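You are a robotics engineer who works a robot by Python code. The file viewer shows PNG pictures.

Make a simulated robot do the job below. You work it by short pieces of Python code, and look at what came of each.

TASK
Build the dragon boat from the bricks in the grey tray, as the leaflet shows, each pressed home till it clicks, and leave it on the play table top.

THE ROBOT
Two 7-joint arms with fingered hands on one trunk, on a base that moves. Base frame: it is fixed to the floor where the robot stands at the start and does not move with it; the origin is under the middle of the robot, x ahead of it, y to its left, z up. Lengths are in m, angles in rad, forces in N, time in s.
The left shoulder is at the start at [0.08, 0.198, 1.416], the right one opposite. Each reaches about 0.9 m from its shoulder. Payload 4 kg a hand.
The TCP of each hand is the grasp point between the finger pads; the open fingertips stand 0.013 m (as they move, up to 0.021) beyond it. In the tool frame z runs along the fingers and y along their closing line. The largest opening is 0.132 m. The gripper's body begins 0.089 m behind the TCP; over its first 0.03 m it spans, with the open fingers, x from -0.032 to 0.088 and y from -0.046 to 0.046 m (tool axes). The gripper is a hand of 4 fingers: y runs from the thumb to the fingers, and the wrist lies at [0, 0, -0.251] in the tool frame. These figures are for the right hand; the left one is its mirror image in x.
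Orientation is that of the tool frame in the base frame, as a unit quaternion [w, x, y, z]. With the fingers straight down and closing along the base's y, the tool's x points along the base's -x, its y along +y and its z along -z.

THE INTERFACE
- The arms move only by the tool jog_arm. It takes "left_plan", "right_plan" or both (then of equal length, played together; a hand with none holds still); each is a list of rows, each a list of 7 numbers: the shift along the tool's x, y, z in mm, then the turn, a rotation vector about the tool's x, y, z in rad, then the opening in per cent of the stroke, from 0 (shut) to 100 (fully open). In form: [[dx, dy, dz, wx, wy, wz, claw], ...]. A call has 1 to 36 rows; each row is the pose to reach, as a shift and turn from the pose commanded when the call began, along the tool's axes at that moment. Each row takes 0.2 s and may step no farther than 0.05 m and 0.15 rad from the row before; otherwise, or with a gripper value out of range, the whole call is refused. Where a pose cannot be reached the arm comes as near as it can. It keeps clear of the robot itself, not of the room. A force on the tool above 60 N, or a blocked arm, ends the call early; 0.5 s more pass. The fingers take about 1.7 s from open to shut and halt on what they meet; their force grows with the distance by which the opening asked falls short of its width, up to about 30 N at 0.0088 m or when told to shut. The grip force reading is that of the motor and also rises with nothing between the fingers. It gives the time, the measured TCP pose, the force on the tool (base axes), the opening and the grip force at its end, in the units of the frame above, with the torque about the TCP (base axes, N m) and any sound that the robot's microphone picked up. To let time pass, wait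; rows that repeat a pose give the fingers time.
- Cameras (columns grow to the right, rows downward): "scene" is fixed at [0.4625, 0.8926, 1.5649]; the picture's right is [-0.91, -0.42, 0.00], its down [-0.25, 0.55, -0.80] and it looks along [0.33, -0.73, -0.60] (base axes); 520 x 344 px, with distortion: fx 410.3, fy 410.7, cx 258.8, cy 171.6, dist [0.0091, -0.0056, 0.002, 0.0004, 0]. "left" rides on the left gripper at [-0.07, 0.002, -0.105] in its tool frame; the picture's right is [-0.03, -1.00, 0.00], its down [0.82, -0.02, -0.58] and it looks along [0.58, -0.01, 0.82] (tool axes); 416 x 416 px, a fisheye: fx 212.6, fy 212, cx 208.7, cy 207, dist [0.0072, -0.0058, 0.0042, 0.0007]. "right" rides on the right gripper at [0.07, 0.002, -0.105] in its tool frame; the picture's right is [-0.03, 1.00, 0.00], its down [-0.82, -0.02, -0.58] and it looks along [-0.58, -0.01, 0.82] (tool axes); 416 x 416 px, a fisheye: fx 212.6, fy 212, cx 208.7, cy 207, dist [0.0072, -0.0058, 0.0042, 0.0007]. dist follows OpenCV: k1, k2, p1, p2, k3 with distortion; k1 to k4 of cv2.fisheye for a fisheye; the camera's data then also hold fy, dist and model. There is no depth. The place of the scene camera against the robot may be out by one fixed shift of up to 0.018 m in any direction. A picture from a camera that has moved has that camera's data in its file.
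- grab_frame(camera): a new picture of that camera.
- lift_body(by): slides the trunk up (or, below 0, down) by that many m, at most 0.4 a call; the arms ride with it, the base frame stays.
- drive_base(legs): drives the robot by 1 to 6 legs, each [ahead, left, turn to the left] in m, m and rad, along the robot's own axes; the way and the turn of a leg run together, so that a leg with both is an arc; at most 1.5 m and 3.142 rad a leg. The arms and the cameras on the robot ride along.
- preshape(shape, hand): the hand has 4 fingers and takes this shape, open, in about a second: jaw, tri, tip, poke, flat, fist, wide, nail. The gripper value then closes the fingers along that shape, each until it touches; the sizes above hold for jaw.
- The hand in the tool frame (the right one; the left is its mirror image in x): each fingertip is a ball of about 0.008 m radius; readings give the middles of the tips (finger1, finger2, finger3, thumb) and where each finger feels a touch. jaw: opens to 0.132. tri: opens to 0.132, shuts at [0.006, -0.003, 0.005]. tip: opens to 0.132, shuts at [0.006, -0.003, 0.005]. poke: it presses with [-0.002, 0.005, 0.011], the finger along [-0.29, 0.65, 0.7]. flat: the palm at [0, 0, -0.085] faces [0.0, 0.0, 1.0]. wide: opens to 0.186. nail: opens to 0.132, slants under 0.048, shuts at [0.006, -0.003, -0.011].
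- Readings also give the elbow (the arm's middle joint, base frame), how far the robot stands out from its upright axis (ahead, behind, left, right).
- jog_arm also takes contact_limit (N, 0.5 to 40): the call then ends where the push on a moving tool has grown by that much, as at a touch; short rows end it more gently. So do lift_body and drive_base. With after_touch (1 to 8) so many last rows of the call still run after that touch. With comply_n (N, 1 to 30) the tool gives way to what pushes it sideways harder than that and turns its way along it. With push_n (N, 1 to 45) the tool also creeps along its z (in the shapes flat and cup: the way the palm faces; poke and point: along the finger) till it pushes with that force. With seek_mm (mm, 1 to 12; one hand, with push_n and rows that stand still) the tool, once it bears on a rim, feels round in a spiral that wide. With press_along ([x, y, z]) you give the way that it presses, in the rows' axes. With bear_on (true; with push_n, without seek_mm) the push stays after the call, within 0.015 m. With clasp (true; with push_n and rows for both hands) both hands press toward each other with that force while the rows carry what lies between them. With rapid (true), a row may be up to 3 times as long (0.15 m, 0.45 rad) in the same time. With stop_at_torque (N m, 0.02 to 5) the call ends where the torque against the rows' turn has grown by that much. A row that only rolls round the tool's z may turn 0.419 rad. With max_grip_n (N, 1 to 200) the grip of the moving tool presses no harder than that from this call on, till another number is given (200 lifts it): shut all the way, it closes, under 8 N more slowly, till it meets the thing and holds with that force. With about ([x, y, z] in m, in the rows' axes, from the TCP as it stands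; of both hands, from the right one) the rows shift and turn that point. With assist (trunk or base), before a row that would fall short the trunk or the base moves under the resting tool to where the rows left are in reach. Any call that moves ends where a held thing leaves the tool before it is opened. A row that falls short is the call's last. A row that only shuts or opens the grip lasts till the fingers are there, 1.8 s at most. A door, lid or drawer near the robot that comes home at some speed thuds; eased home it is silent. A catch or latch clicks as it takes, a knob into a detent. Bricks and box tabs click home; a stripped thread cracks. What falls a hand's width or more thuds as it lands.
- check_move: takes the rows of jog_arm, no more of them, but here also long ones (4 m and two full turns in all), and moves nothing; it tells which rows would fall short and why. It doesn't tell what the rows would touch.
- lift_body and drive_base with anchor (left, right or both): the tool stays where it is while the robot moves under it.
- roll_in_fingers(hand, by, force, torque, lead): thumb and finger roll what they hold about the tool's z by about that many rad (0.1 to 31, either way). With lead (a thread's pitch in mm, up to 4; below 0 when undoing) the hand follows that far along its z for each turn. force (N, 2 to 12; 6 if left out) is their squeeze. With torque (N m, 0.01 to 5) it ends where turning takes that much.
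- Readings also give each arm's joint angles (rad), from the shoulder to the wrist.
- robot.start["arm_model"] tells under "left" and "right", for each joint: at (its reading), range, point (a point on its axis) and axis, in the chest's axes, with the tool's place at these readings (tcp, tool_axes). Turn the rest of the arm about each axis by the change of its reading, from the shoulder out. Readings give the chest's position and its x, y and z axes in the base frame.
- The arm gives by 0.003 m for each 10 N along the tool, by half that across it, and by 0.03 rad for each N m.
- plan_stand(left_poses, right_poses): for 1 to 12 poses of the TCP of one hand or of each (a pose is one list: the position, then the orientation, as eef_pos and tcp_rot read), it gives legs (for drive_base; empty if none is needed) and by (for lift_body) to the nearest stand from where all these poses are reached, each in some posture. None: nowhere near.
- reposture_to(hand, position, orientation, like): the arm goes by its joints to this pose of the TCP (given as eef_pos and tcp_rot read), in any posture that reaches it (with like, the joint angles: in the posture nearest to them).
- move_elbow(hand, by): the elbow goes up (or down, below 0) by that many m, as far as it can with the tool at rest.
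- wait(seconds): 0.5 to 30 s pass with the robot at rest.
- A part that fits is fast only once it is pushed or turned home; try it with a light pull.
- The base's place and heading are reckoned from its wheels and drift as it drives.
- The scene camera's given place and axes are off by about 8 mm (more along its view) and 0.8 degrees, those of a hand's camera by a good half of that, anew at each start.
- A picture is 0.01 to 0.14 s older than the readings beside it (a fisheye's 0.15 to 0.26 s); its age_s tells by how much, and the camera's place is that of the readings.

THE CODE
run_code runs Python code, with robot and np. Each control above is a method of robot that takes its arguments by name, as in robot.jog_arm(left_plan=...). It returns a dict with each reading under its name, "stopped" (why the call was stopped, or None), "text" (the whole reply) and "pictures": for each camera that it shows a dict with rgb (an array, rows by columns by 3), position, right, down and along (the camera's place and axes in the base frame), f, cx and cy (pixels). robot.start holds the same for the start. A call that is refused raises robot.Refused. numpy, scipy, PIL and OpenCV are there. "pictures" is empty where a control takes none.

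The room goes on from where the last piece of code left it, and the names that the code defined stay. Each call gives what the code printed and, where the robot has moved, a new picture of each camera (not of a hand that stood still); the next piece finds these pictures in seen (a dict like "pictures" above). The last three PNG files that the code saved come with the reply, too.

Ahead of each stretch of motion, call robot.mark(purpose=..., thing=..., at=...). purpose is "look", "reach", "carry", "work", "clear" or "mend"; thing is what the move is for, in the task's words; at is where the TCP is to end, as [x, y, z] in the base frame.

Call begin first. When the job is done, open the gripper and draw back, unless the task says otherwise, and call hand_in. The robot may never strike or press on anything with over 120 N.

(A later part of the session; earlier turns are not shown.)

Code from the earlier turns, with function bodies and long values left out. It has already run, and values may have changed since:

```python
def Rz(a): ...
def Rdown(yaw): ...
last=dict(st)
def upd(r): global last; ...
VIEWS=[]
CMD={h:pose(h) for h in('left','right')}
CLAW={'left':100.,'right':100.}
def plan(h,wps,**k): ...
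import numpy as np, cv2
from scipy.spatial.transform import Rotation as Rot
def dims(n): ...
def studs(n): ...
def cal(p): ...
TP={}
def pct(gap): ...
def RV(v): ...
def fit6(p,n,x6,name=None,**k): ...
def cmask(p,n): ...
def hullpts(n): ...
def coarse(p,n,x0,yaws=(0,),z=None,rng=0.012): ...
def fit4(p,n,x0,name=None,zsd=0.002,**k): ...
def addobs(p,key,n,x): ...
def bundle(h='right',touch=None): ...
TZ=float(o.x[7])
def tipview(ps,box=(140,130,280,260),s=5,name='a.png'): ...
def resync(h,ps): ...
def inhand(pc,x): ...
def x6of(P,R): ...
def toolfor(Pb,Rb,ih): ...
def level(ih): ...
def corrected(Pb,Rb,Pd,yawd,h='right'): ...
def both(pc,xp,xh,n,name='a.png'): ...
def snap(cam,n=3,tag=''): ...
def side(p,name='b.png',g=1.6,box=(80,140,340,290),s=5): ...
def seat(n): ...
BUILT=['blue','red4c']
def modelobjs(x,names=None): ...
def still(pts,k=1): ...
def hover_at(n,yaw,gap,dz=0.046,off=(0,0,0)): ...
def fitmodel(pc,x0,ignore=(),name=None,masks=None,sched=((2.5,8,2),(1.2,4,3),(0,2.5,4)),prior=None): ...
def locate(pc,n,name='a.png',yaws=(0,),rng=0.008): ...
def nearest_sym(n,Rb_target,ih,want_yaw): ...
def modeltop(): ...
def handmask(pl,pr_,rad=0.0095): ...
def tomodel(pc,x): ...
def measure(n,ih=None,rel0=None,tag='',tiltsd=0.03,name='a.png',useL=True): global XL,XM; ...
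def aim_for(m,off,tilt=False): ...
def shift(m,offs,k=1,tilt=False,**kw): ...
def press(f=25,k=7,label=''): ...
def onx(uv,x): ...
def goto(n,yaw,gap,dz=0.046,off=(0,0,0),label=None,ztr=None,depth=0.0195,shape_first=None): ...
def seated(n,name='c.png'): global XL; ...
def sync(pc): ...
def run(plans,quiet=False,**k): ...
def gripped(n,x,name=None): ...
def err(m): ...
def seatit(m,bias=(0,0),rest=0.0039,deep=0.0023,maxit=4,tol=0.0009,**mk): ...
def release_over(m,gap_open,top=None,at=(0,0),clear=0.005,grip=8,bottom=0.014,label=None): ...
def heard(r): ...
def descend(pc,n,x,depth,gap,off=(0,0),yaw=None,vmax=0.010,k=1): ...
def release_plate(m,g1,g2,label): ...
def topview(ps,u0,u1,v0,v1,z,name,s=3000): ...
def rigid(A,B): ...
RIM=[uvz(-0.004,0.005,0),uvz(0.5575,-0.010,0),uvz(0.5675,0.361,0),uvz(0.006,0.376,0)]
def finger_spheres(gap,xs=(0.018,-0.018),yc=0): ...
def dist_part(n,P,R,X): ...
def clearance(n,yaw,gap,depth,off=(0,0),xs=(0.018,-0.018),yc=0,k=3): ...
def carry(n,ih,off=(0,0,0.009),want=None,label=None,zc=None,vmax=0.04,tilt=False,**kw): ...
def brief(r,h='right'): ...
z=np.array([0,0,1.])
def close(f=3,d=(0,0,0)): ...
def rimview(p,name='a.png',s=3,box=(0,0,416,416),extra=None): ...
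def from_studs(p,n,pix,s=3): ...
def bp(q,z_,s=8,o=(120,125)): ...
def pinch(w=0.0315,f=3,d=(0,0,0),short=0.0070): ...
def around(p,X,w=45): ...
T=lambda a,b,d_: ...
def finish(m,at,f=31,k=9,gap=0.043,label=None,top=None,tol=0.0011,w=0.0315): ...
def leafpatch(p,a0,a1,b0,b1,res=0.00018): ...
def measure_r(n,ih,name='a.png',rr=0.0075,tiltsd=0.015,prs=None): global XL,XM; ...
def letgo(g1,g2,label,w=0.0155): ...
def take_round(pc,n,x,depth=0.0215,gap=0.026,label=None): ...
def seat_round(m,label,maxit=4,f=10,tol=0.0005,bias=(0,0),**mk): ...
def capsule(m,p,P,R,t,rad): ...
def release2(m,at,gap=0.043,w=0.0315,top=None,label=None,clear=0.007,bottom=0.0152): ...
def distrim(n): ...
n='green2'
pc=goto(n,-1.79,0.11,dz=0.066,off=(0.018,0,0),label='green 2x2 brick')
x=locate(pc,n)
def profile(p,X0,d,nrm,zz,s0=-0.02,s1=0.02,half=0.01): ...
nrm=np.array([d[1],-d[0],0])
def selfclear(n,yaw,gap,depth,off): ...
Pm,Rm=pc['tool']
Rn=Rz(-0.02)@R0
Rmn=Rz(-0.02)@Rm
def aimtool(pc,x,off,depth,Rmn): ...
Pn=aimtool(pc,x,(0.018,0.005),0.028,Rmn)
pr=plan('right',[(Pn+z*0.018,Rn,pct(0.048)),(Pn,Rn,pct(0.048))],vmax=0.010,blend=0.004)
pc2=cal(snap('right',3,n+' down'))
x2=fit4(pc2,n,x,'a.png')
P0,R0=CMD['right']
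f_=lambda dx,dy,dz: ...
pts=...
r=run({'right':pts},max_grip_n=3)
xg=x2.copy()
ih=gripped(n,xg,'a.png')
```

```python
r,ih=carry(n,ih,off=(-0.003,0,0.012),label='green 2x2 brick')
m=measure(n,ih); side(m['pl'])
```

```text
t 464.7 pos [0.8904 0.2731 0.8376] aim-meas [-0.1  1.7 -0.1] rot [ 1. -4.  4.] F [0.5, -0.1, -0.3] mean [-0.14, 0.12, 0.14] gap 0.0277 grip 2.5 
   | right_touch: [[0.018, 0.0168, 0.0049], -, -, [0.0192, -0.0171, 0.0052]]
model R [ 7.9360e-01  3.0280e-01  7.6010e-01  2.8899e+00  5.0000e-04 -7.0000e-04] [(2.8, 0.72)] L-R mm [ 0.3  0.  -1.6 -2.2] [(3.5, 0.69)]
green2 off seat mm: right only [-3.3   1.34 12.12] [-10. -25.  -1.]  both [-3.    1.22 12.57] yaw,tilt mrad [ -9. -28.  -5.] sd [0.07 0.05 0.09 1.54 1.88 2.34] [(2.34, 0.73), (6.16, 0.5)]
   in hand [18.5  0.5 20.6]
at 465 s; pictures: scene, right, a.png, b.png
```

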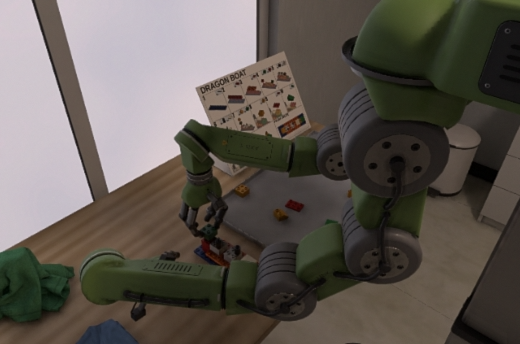

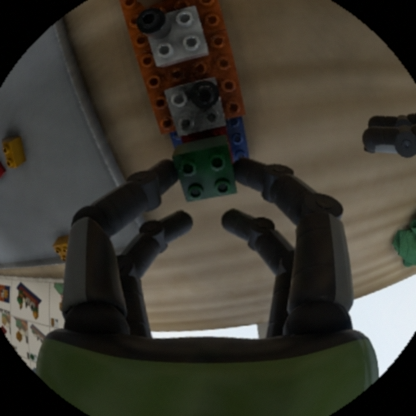

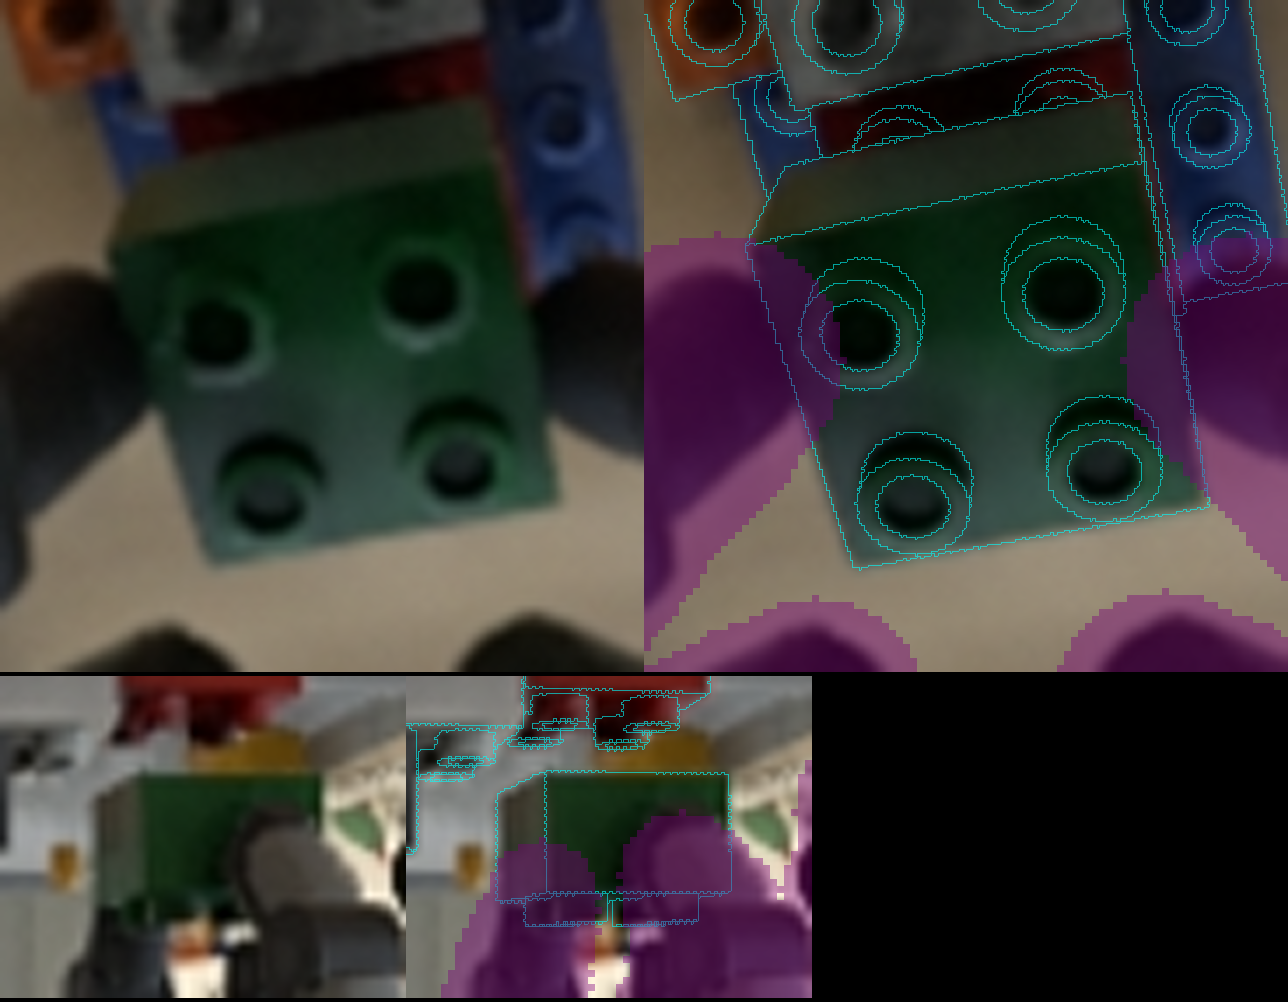

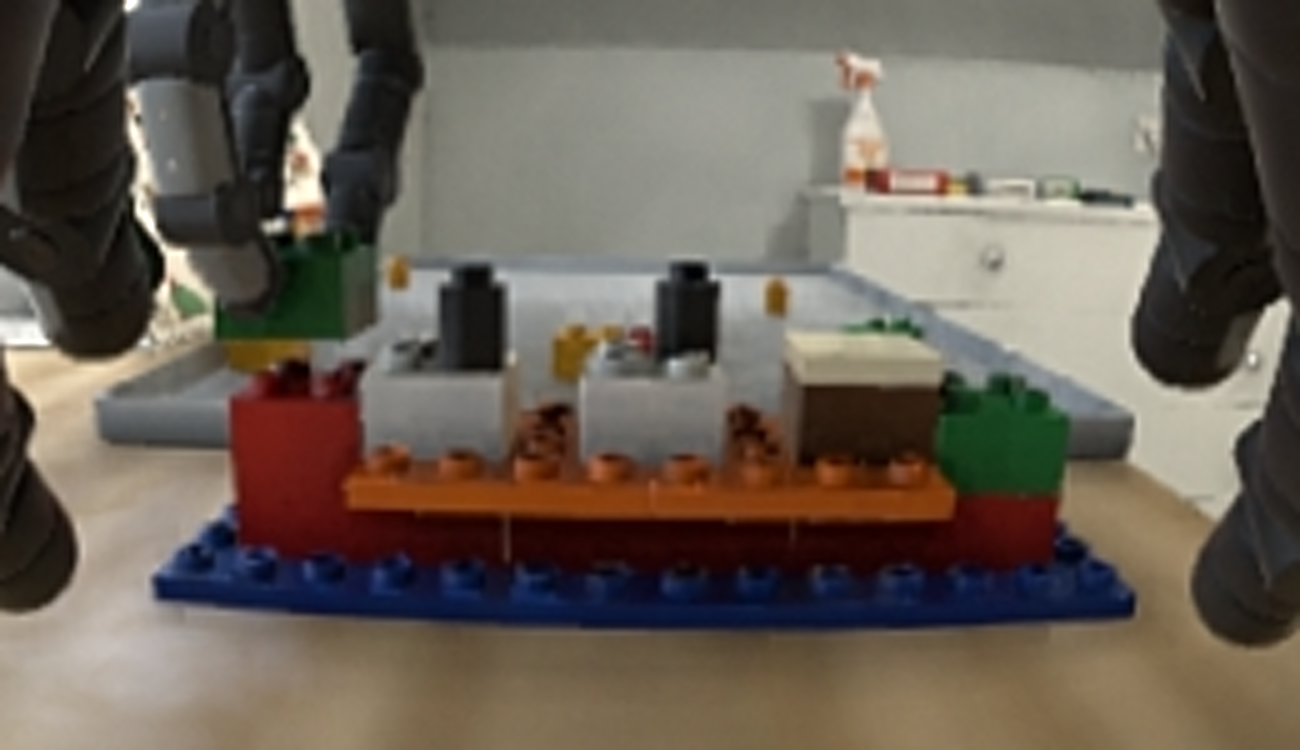

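```python
m,ok=seatit(m,bias=(-0.0001,0)); print(ok); side(m['pl'])
```

```text
t 465.8 pos [0.8901 0.2759 0.8318] aim-meas [-1.8  0.6 -1.5] rot [ 3. -5.  2.] F [0.4, 0.4, -0.5] mean [0.41, 0.28, -0.3] gap 0.0277 grip 3.1 
   | right_touch: [[0.0166, 0.0153, 0.0053], -, -, [0.0201, -0.0167, 0.0047]]
model R [ 7.9450e-01  3.0300e-01  7.5970e-01  2.8908e+00 -1.3000e-03 -5.0000e-04] [(2.81, 0.72)] L-R mm [-0.6 -0.7 -1.3 -2.8] [(3.74, 0.7)]
green2 off seat mm: right only [-1.76 -1.06  5.56] [ -5. -13.  -1.]  both [-1.62 -1.15  5.85] yaw,tilt mrad [ -4. -16.  -1.] sd [0.08 0.06 0.09 1.78 2.77 2.63] [(2.34, 0.72), (3.92, 0.44)]
   in hand [18.2  0.2 20.8]
t 466.7 pos [0.8877 0.2741 0.8315] aim-meas [-0.8  1.9 -1.8] rot [ 1. -6. -2.] F [-0.1, 0.2, 0.0] mean [-0.11, 0.09, -0.22] gap 0.0277 grip 2.8 
   | right_touch: [[0.0176, 0.0158, 0.005], -, -, [0.0195, -0.0171, 0.0044]]
model R [ 7.9420e-01  3.0250e-01  7.6000e-01  2.8916e+00 -1.2000e-03 -3.0000e-04] [(2.95, 0.72)] L-R mm [-0.2 -0.3 -1.8 -4.9] [(3.51, 0.71)]
green2 off seat mm: right only [0.09 0.08 5.21] [  5. -22.  -1.]  both [ 0.06 -0.01  5.26] yaw,tilt mrad [  7. -26.   1.] sd [0.06 0.07 0.1  1.74 2.98 2.28] [(2.5, 0.7), (4.02, 0.51)]
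   in hand [18.2  0.5 20.9]
t 467.8 pos [0.8882 0.2764 0.8267] aim-meas [-1.2 -0.6  0. ] rot [-2.  0.  1.] F [0.1, 0.3, 1.1] mean [1.0, -0.22, 1.02] gap 0.0277 grip 3.1 
   | right_touch: [[0.0164, 0.0155, 0.0045], -, -, [0.02, -0.017, 0.0052]]
model R [ 7.9400e-01  3.0360e-01  7.5960e-01  2.8926e+00 -1.9000e-03  1.1000e-03] [(2.78, 0.71)] L-R mm [-0.2 -1.5 -1.4 -4. ] [(3.55, 0.69)]
green2 off seat mm: right only [0.31 0.08 3.14] [-3. -9.  2.]  both [0.17 0.05 3.04] yaw,tilt mrad [ -3. -11.   6.] sd [0.08 0.06 0.1  1.64 3.02 2.55] [(2.29, 0.75), (4.07, 0.56)]
   in hand [18.1 -0.  20.5]
=> on its studs
True
at 468 s; pictures: scene, right, b.png
```

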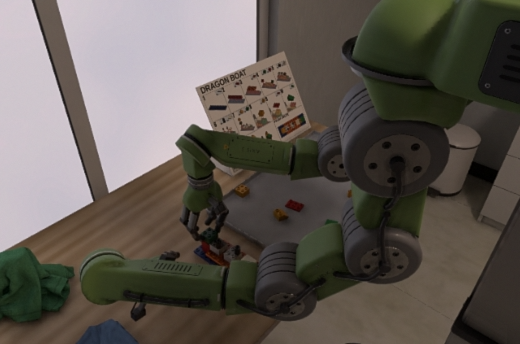

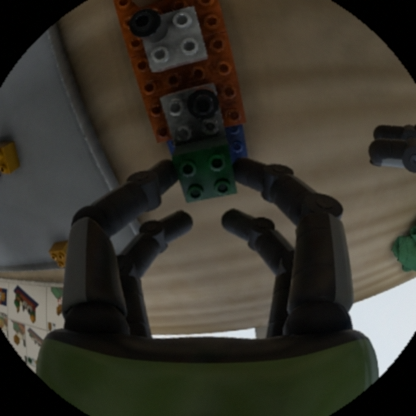

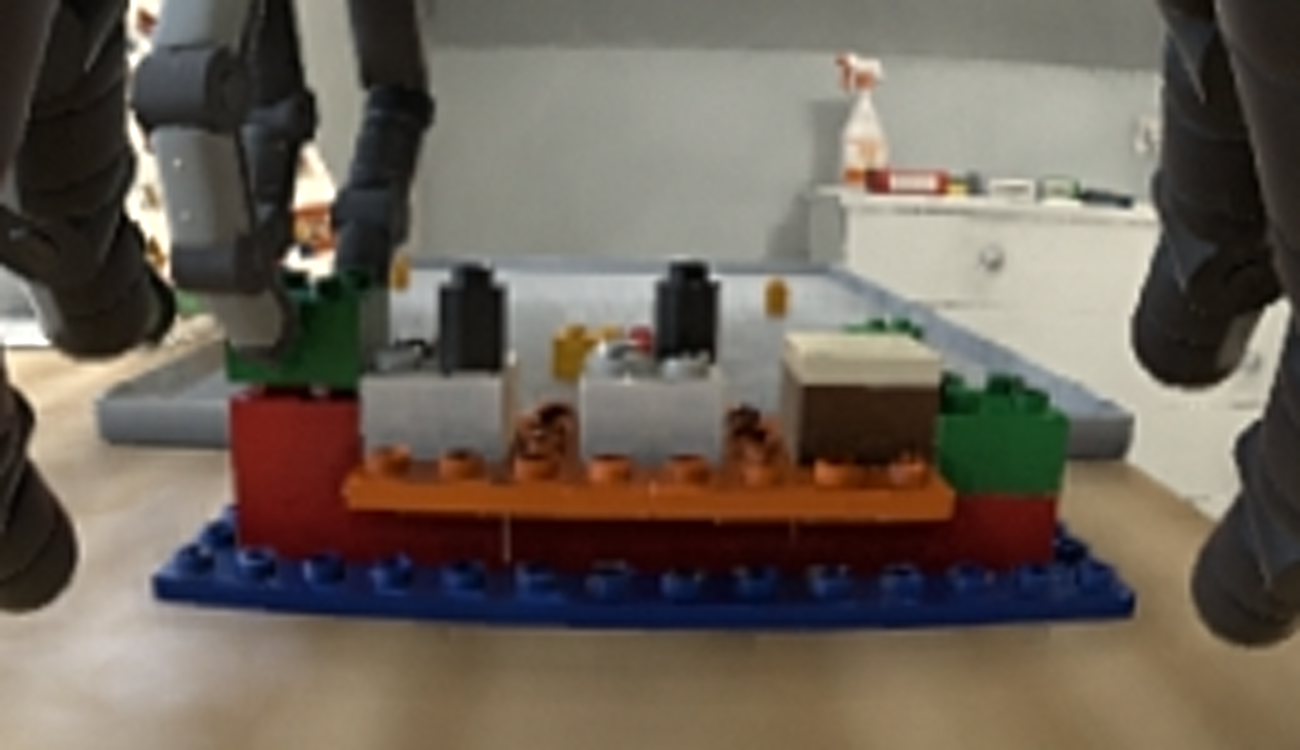

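```python
def release3(m,at,gap=0.043,w=0.0315,top=None,label=None,clear=0.007,bottom=0.0152,on=(0,0),square=True):
    """open, rise, and shut the tips over the point `on` of the part (model axes); the hand turns square to the model on the way"""
    n=m['n']; P0,R0=CMD['right']; t=m['ih'][0]; go=pct(gap); F=max(0,last.get('right_mean force',last['right_force'])[2]); u=F*4.5e-4
    top=dims(n)[2]+(0.0044 if studs(n) else 0) if top is None else top
    Rq=m['pr']['tool'][1]; ym=np.arctan2(-Rq[1,0],-Rq[0,0]); dy=((m['xr'][3]-ym+np.pi/4)%(np.pi/2)-np.pi/4)*square
    Rmod=Rz(m['xr'][3]); Pc=P0+R0@np.array([t[0],t[1],0])+Rmod@np.array([on[0],on[1],0]); R1=Rz(dy)@R0
    sh=Pc-R1@np.array([at[0],at[1],0])-P0
    up=top-t[2]+bottom+clear+u; Rk=lambda s:Rz(dy*s)@R0
    robot.mark(purpose='work',thing=label,at=list(map(float,P0+z*(up-0.010)+sh)))
    r=run({'right':[(P0+z*u*0.6,R0,pct((w+gap)/2)),(P0+z*(u+0.0005),R0,go),(P0+z*(u+0.0005),R0,go)]},quiet=True)
    ty=np.abs(np.array(r['right_fingertips'])[:,1]); print('   opened',ty,'turn',round(dy,3),'shift',(sh*1000).round(1))
    if ty.min()<w/2+0.0085: raise RuntimeError('not open')
    pts=[(P0+z*(u+0.005),R0,go),(P0+z*up*0.65+sh*0.2,Rk(0.2),go),(P0+z*up+sh*0.65,Rk(0.65),go),(P0+z*(up+0.001)+sh,R1,go*0.5),(P0+z*up+sh,R1,0),(P0+z*up+sh,R1,0)]
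    return run({'right':pts},max_grip_n=8)
def finish3(m,at,f=31,k=9,label=None,tol=0.0011,**kw):
    n=m['n']; r=release3(m,at,label=label,**kw)
    m2=measure(n,rel0=m['rel'],tiltsd=0.06); e,ey=err(m2)
    if max(abs(e[0]),abs(e[1]),ey)<tol and e[2]<0.0045 and np.abs(m2['rel'][4:]).max()<0.08:
        r=press(f,k,label); print(r['right_fingertips'])
        side(cal(snap('left',3,n+' pressed'))); return m2,('click' in r['text'])
    side(m2['pl']); print('NOT PRESSED'); return m2,False
m2,ok=finish3(m,(0.0185,0),f=31,k=9,label='green 2x2 brick'); print(ok)
```

```text
opened [0.0287 0.029  0.0286 0.0304] turn 0.202 shift [1.6 3.3 0. ]
t 471.1 pos [0.8904 0.2805 0.8526] aim-meas [-1.8 -1.4 -0.1] rot [-2. -2.  3.] F [0.4, -0.9, -0.3] mean None gap 0.0121 grip 0.0 
model R [ 7.948e-01  3.030e-01  7.594e-01  2.892e+00 -2.400e-03 -3.800e-03] [(3.04, 0.71)] L-R mm [-0.9 -0.6 -1.1 -3.3] [(3.75, 0.71)]
green2 off seat mm: right only [-0.39 -0.27  1.24] [ 11. -14.   6.]  both [ 0.21 -0.38  3.04] yaw,tilt mrad [  7. -14.   4.] sd [0.1  0.13 0.07 4.41 5.35 4.32] [(2.3, 0.62), (5.0, 0.58)]
   in hand [18.5 -1.  45.2]
t 473.3 pos [0.8903 0.285  0.8387] aim-meas [-1.7 -5.9 13.8] rot [-15.  -6.   5.] F [-4.6, 2.5, 32.1] mean [-2.77, 1.49, 18.1] gap 0.0 grip 8.3 
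   | heard: click
[[0.0178, 0.0032, 0.0015], [-0.0174, 0.0035, 0.0045], [-0.0189, -0.0065, 0.0049], [0.018, -0.0056, 0.0052]]
True
at 473 s; pictures: scene, right, a.png, b.png
```

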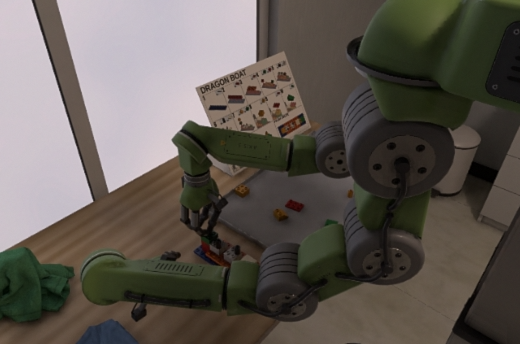

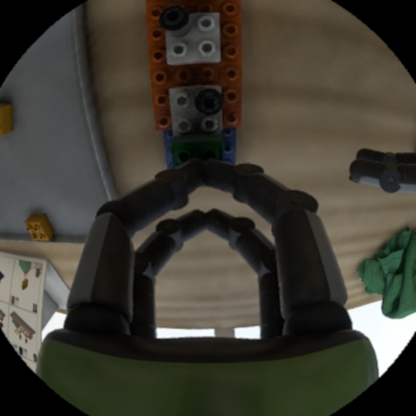

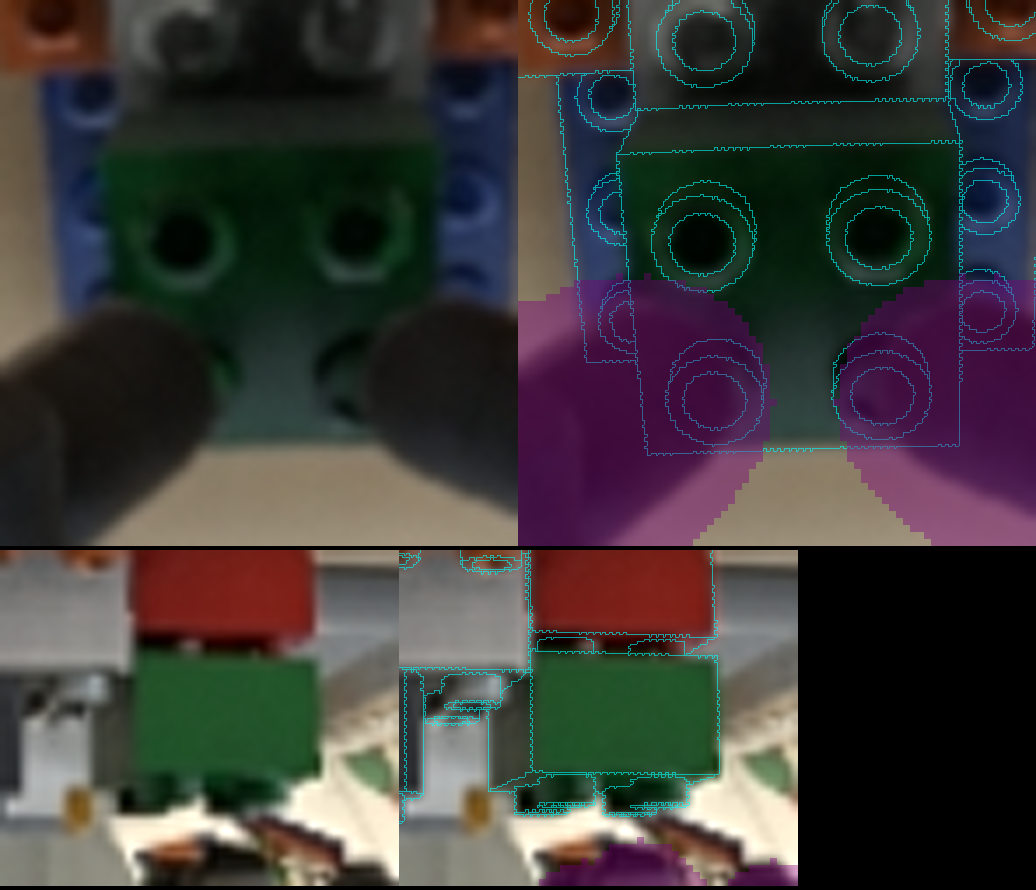

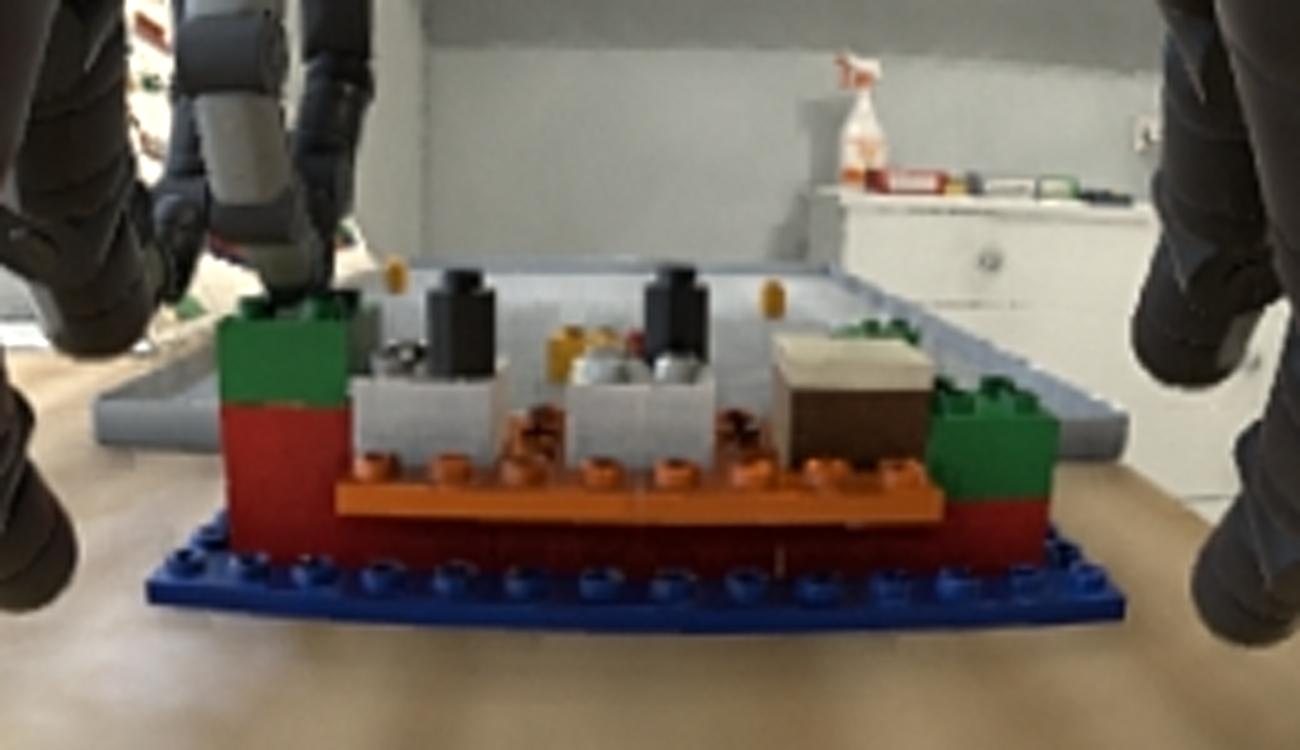

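```python
BUILT.append('green2'); n='yslope'
yaw=TP[n][3]+np.pi
print(yaw,clearance(n,yaw,0.042,0.0195,(0.0215,0)))
pc=goto(n,yaw,0.042,dz=0.046,off=(0.0215,0,0),label='yellow slope')
seated('green2')
x=locate(pc,n); print(inhand(pc,x)[0]*1000)
```

```text
0.9597224348730804 [('redp', 27.5), ('rim1', 59.6), ('yel2', 73.5)]
t 476.7 pos [0.767  0.1059 0.8103] aim-meas [-0.3 -1.4 -1.5] rot [ 2. -4. -1.] F [-0.2, -0.3, 0.2] mean [0.3, -0.27, -0.23] gap 0.041 grip 0.0 
green2 side check: along 0.09 mm, up -0.15 mm, pitch -17 mrad [(4.56, 0.64)] [(3.74, 0.65)] model moved [-0.5 -0.3  0.9 -6. ]
yslope [ 0.7584  0.0866  0.7609 -2.1741] [0.04 0.04 0.14 1.85] [(1.6, 0.76)]
[20.83161906 -3.31143109 49.07432293]
at 477 s; pictures: scene, right, c.png, a.png
```

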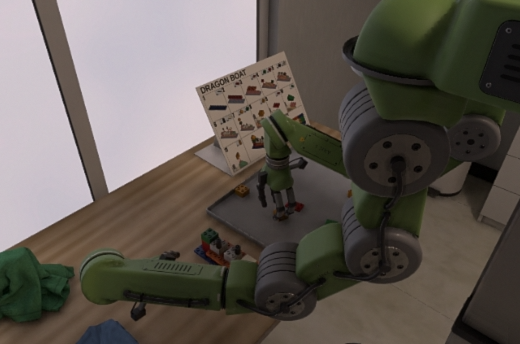

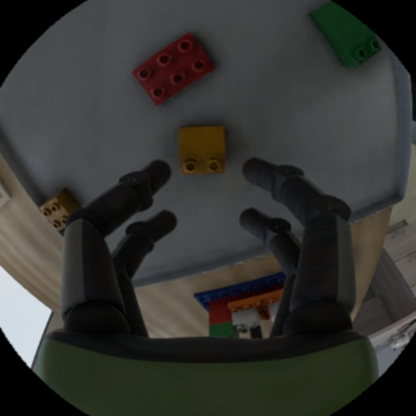

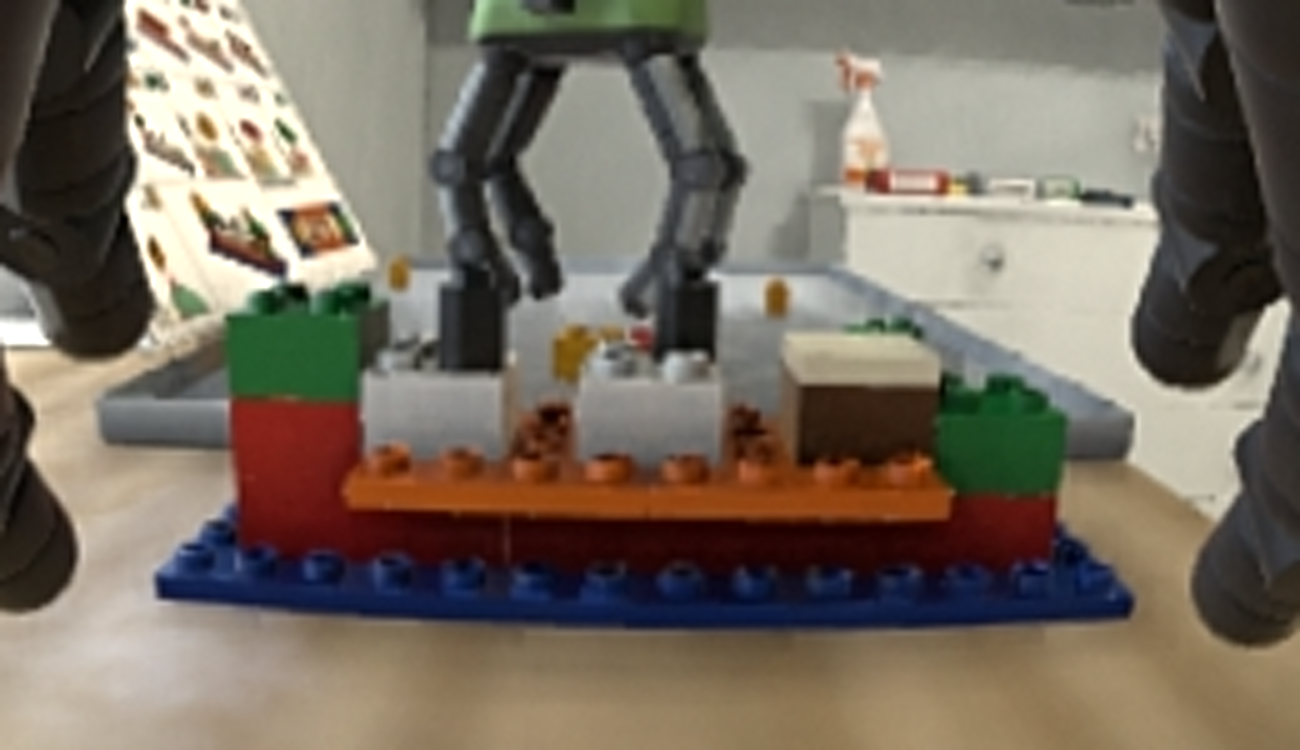

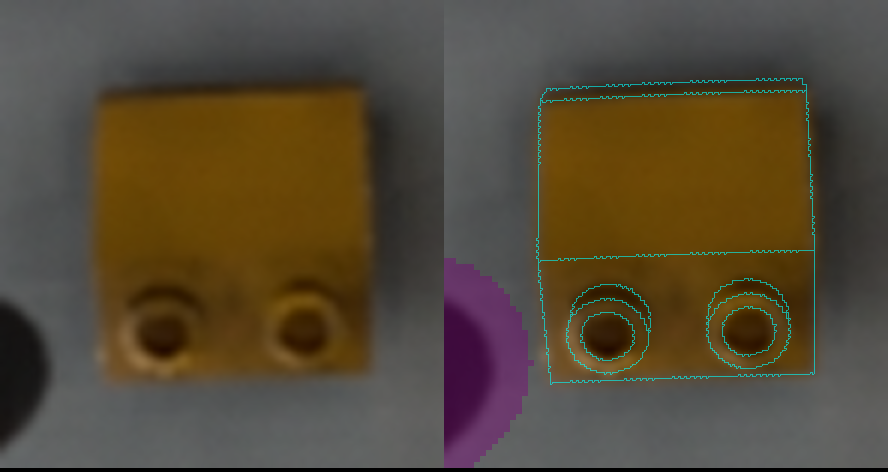

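```python
xr_=locate(pc,'redp',name='b.png'); xg_=locate(pc,'gslope',name='c.png')
r=descend(pc,n,x,0.0198,0.042,off=(0.0218,0),k=2); print(r['right_fingertips'])
pc2=cal(snap('right',3,n+' down')); x2=fit4(pc2,n,x,'a.png'); print(inhand(pc2,x2)[0]*1000)
```

```text
redp [ 0.7395  0.0289  0.761  -0.0828] [0.03 0.02 0.13 1.23] [(2.22, 0.73)]
gslope [ 0.6158  0.0664  0.7602 -1.4647] [0.11 0.05 0.16 2.42] [(1.44, 0.42)]
t 478.2 pos [0.7718 0.1042 0.7809] aim-meas [-1.7 -0.4 -0.1] rot [ 2. -4.  6.] F [0.4, -0.1, -0.3] mean [-0.43, -0.46, -0.06] gap 0.041 grip 0.0 
[[0.0179, 0.0293, 0.0049], [-0.0179, 0.0293, 0.0046], [-0.0184, -0.0292, 0.0046], [0.0199, -0.0291, 0.0061]]
yslope [ 0.7592  0.0868  0.7635 -2.1762] [0.03 0.03 0.09 1.43] [(1.51, 0.73)]
[21.42462275 -0.21995786 18.83149224]
at 478 s; pictures: scene, right, b.png, c.png, a.png
```

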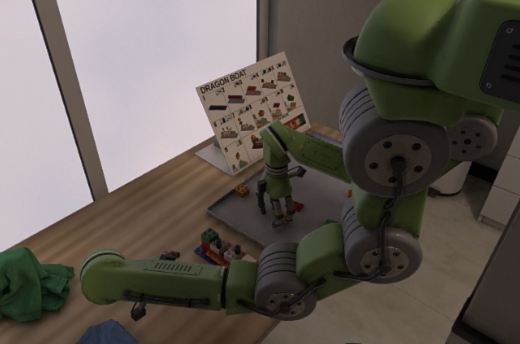

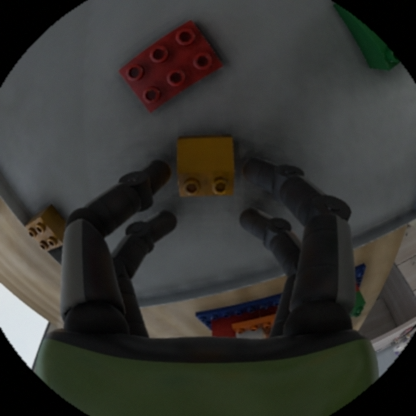

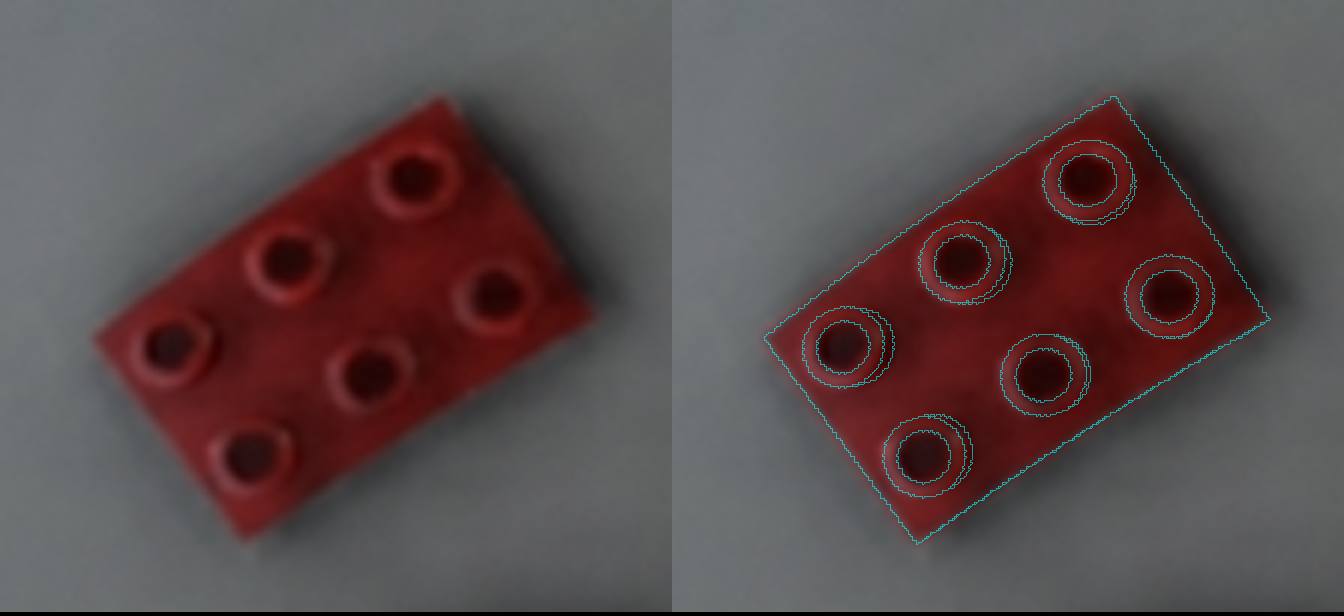

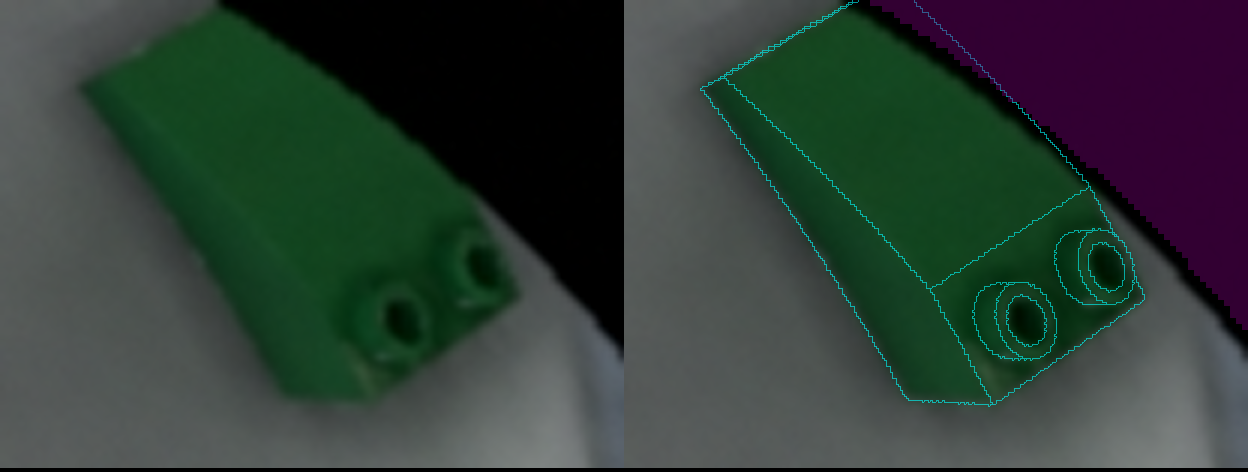

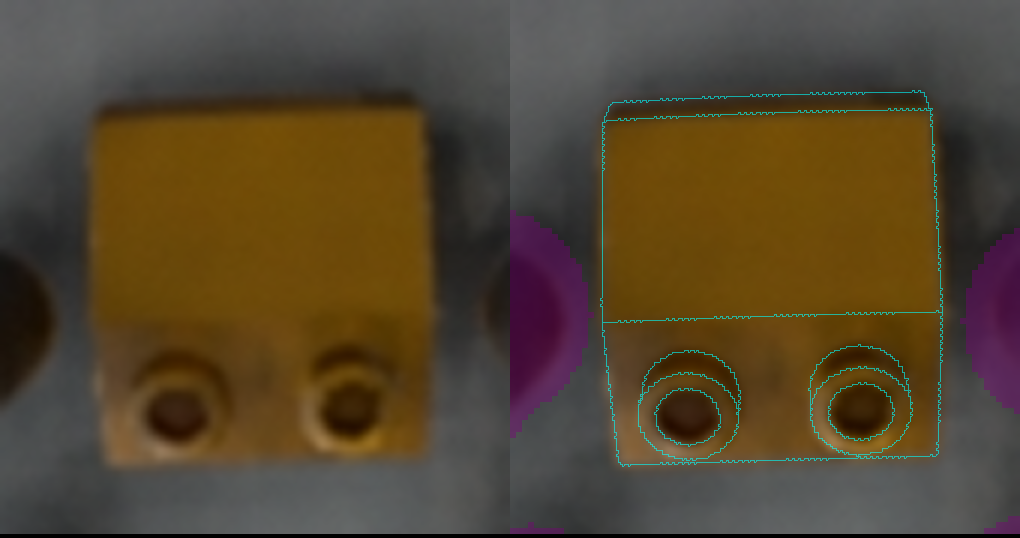

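```python
TP['redp']=np.r_[xr_[:2],TZ,xr_[3]]; TP['gslope']=np.r_[xg_[:2],TZ,xg_[3]]
r=pinch(); ih=gripped(n,x2,'c.png')
if r['right_finger_force']>1.5 and abs(ih[0][1])<0.002:
    r,ih=carry(n,ih,off=(0,0,0.010),label='yellow slope')
    m=measure(n,ih); side(m['pl'])
```

```text
t 479.3 pos [0.7718 0.1041 0.7808] aim-meas [-1.7 -0.3  0. ] rot [ 2. -4.  6.] F [-0.4, 0.0, 0.1] mean [0.12, -0.04, 0.12] gap 0.028 grip 2.7 
   | right_touch: [[0.0183, 0.0177, 0.0046], -, -, [0.018, -0.0147, 0.0045]]
   tips [[0.0175, 0.0229, 0.0048], [-0.0178, 0.0188, 0.0036], [-0.0178, -0.0197, 0.004], [0.019, -0.0208, 0.0048]]
yslope [ 0.7579  0.0879  0.764  -2.1694  0.0252 -0.0053] [0.06 0.05 0.11 1.76 2.84 3.22] [(1.27, 0.72)]
   in hand [21.2  1.5 18.3]
t 483.3 pos [0.8926 0.278  0.8522] aim-meas [-1.1 -1.7 -0.1] rot [-3. -4.  2.] F [0.3, -0.1, -0.4] mean [0.24, 0.09, -0.37] gap 0.0279 grip 2.8 
   | right_touch: [[0.0179, 0.0169, 0.0053], -, -, [0.0192, -0.0152, 0.0059]]
model R [ 7.9400e-01  3.0190e-01  7.6020e-01  2.8865e+00 -1.5000e-03 -2.7000e-03] [(3.07, 0.73)] L-R mm [-0.9 -0.3 -1.1 -1.9] [(3.33, 0.69)]
yslope off seat mm: right only [-0.91 -2.92  9.74] [ -4.  16. -19.]  both [-0.78 -3.08 10.08] yaw,tilt mrad [ -0.   6. -16.] sd [0.04 0.05 0.07 1.75 2.92 2.63] [(1.57, 0.83), (10.35, 0.66)]
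   in hand [21.9  1.3 17.7]
at 483 s; pictures: scene, right, c.png, a.png, b.png
```

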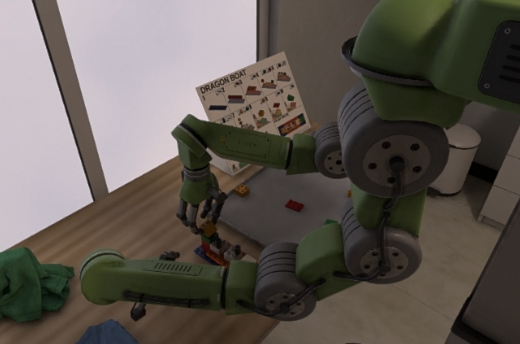

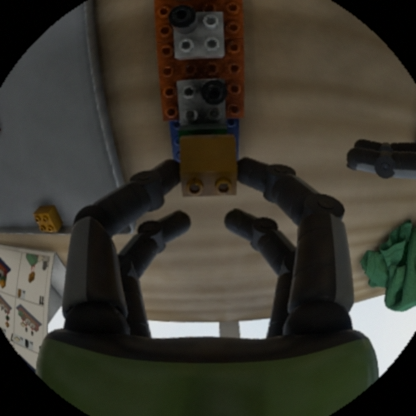

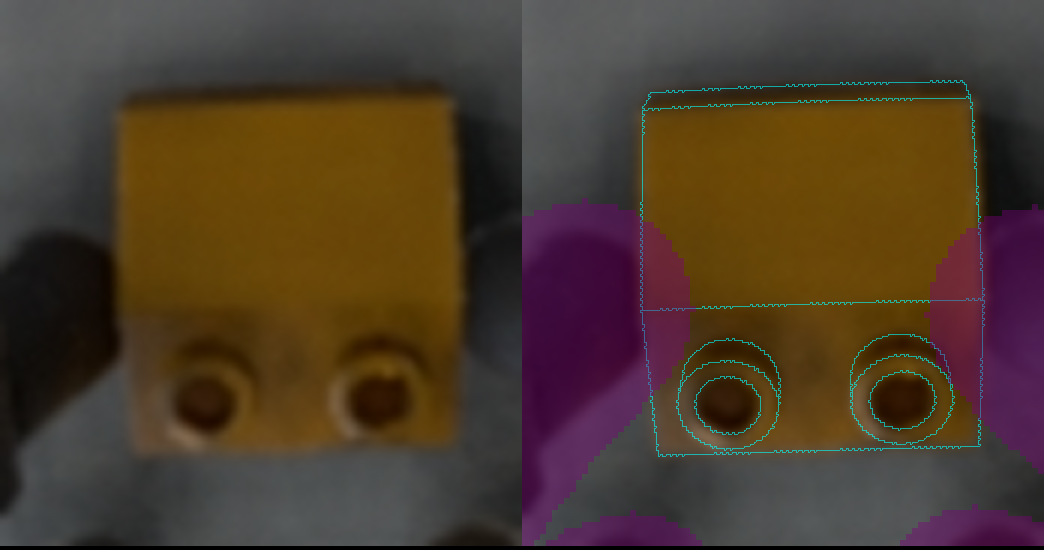

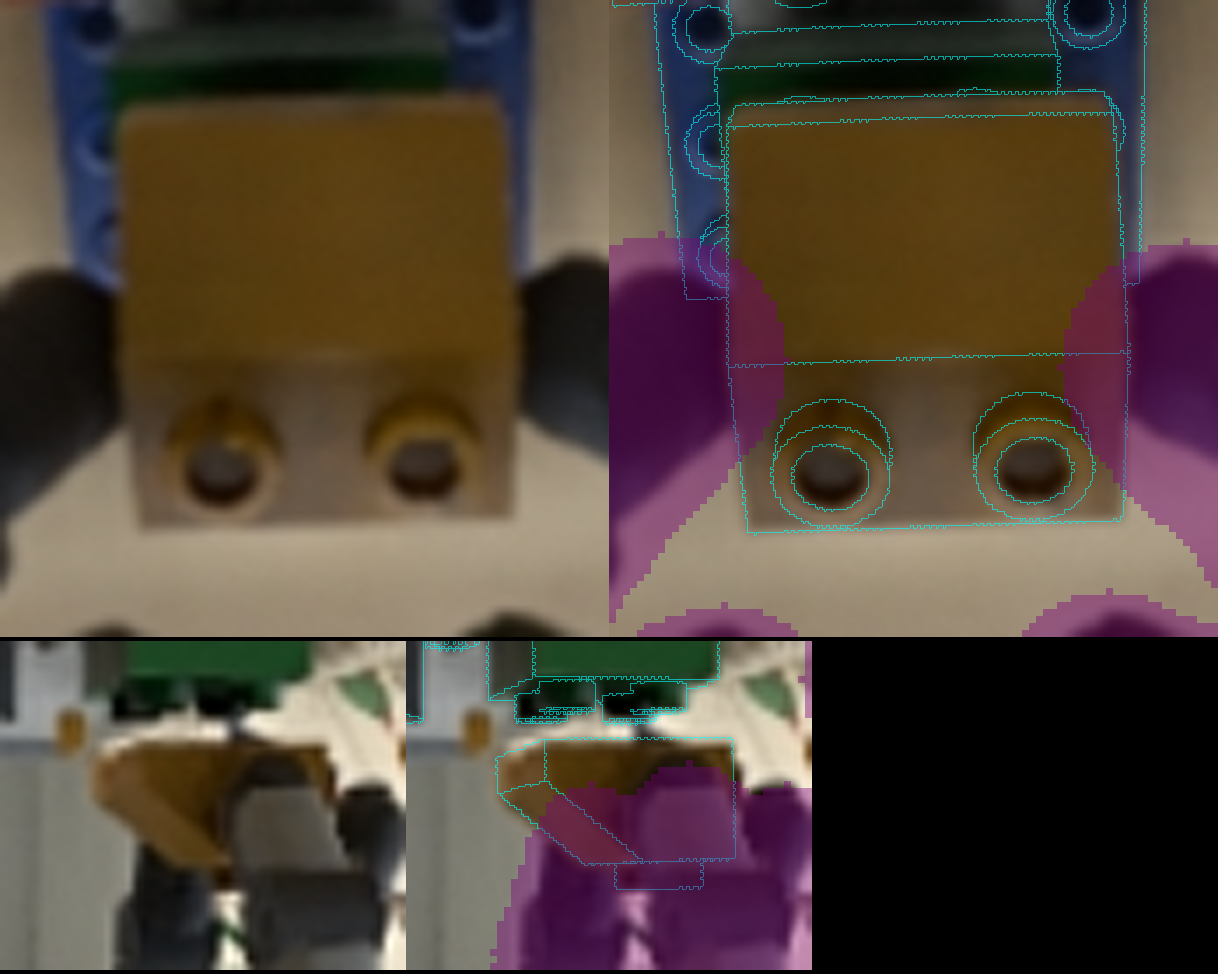

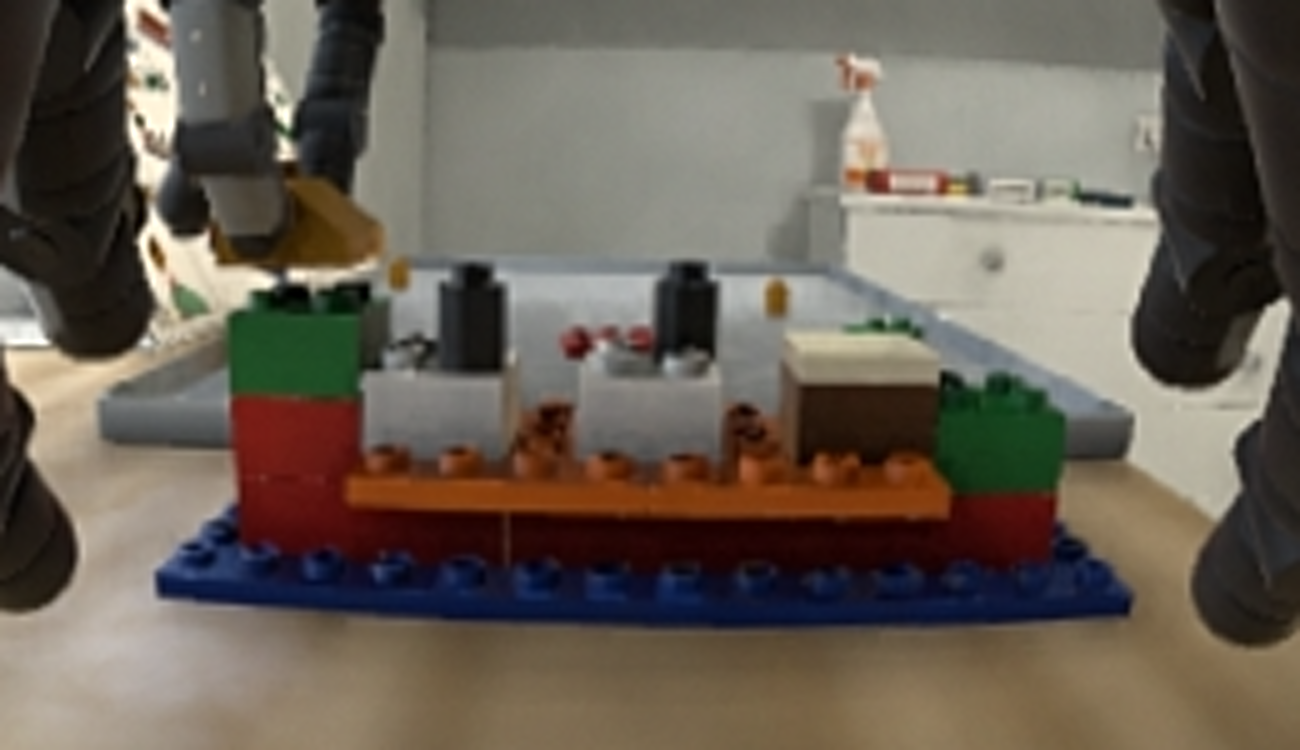

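```python
m,ok=seatit(m,tiltsd=0.015); print(ok); side(m['pl'])
```

```text
t 484.4 pos [0.891  0.274  0.8475] aim-meas [-0.8  0.1 -0.2] rot [-3. -4.  2.] F [0.7, -0.1, -0.2] mean [0.12, -0.18, 0.03] gap 0.0279 grip 3.1 
   | right_touch: [[0.0183, 0.0172, 0.0047], -, -, [0.0184, -0.014, 0.0055]]
model R [ 7.9420e-01  3.0200e-01  7.5980e-01  2.8867e+00 -1.0000e-03 -8.0000e-04] [(3.23, 0.73)] L-R mm [-0.9 -0.2 -0.8 -3.2] [(3.55, 0.69)]
yslope off seat mm: right only [0.96 0.91 5.26] [ -4.   2. -12.]  both [1.07 0.94 5.52] yaw,tilt mrad [ -6.   5. -10.] sd [0.03 0.05 0.06 1.56 3.   2.4 ] [(1.44, 0.79), (6.22, 0.5)]
   in hand [21.8  1.5 17.8]
t 485.3 pos [0.8914 0.2751 0.8477] aim-meas [-0.1 -0.4 -0.6] rot [-1. -4. -1.] F [-0.9, 0.3, 0.7] mean [0.3, -0.27, -0.24] gap 0.0279 grip 2.9 
   | right_touch: [[0.0179, 0.0174, 0.0048], -, -, [0.0196, -0.0138, 0.005]]
model R [ 7.9460e-01  3.0270e-01  7.6040e-01  2.8856e+00 -1.8000e-03  1.2000e-03] [(3.07, 0.73)] L-R mm [-1.4 -0.9 -1.3 -2.4] [(3.39, 0.69)]
yslope off seat mm: right only [0.5  0.69 4.79] [  2.  11. -17.]  both [0.6  0.52 5.1 ] yaw,tilt mrad [  7.  -1. -13.] sd [0.03 0.05 0.06 1.69 3.06 2.41] [(1.45, 0.81), (6.0, 0.63)]
   in hand [21.9  1.5 17.7]
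t 486.4 pos [0.8926 0.2766 0.843 ] aim-meas [-0.8 -1.8  1.3] rot [-1. -4.  1.] F [-0.5, 0.3, 1.0] mean [0.07, 0.18, 0.75] gap 0.0279 grip 2.6 
   | right_touch: [[0.0177, 0.0171, 0.0043], -, -, [0.0189, -0.0138, 0.0048]]
model R [ 7.9460e-01  3.0270e-01  7.5880e-01  2.8905e+00 -2.4000e-03 -6.0000e-04] [(2.97, 0.73)] L-R mm [-1.2 -0.4  0.4 -4. ] [(3.66, 0.7)]
yslope off seat mm: right only [ 0.23 -0.14  3.28] [ -1.   0. -11.]  both [ 0.31 -0.22  3.42] yaw,tilt mrad [  2.  -5. -11.] sd [0.03 0.05 0.07 1.76 3.13 2.38] [(1.44, 0.82), (6.5, 0.57)]
   in hand [21.9  1.5 17.6]
=> on its studs
True
at 486 s; pictures: scene, right, b.png
```

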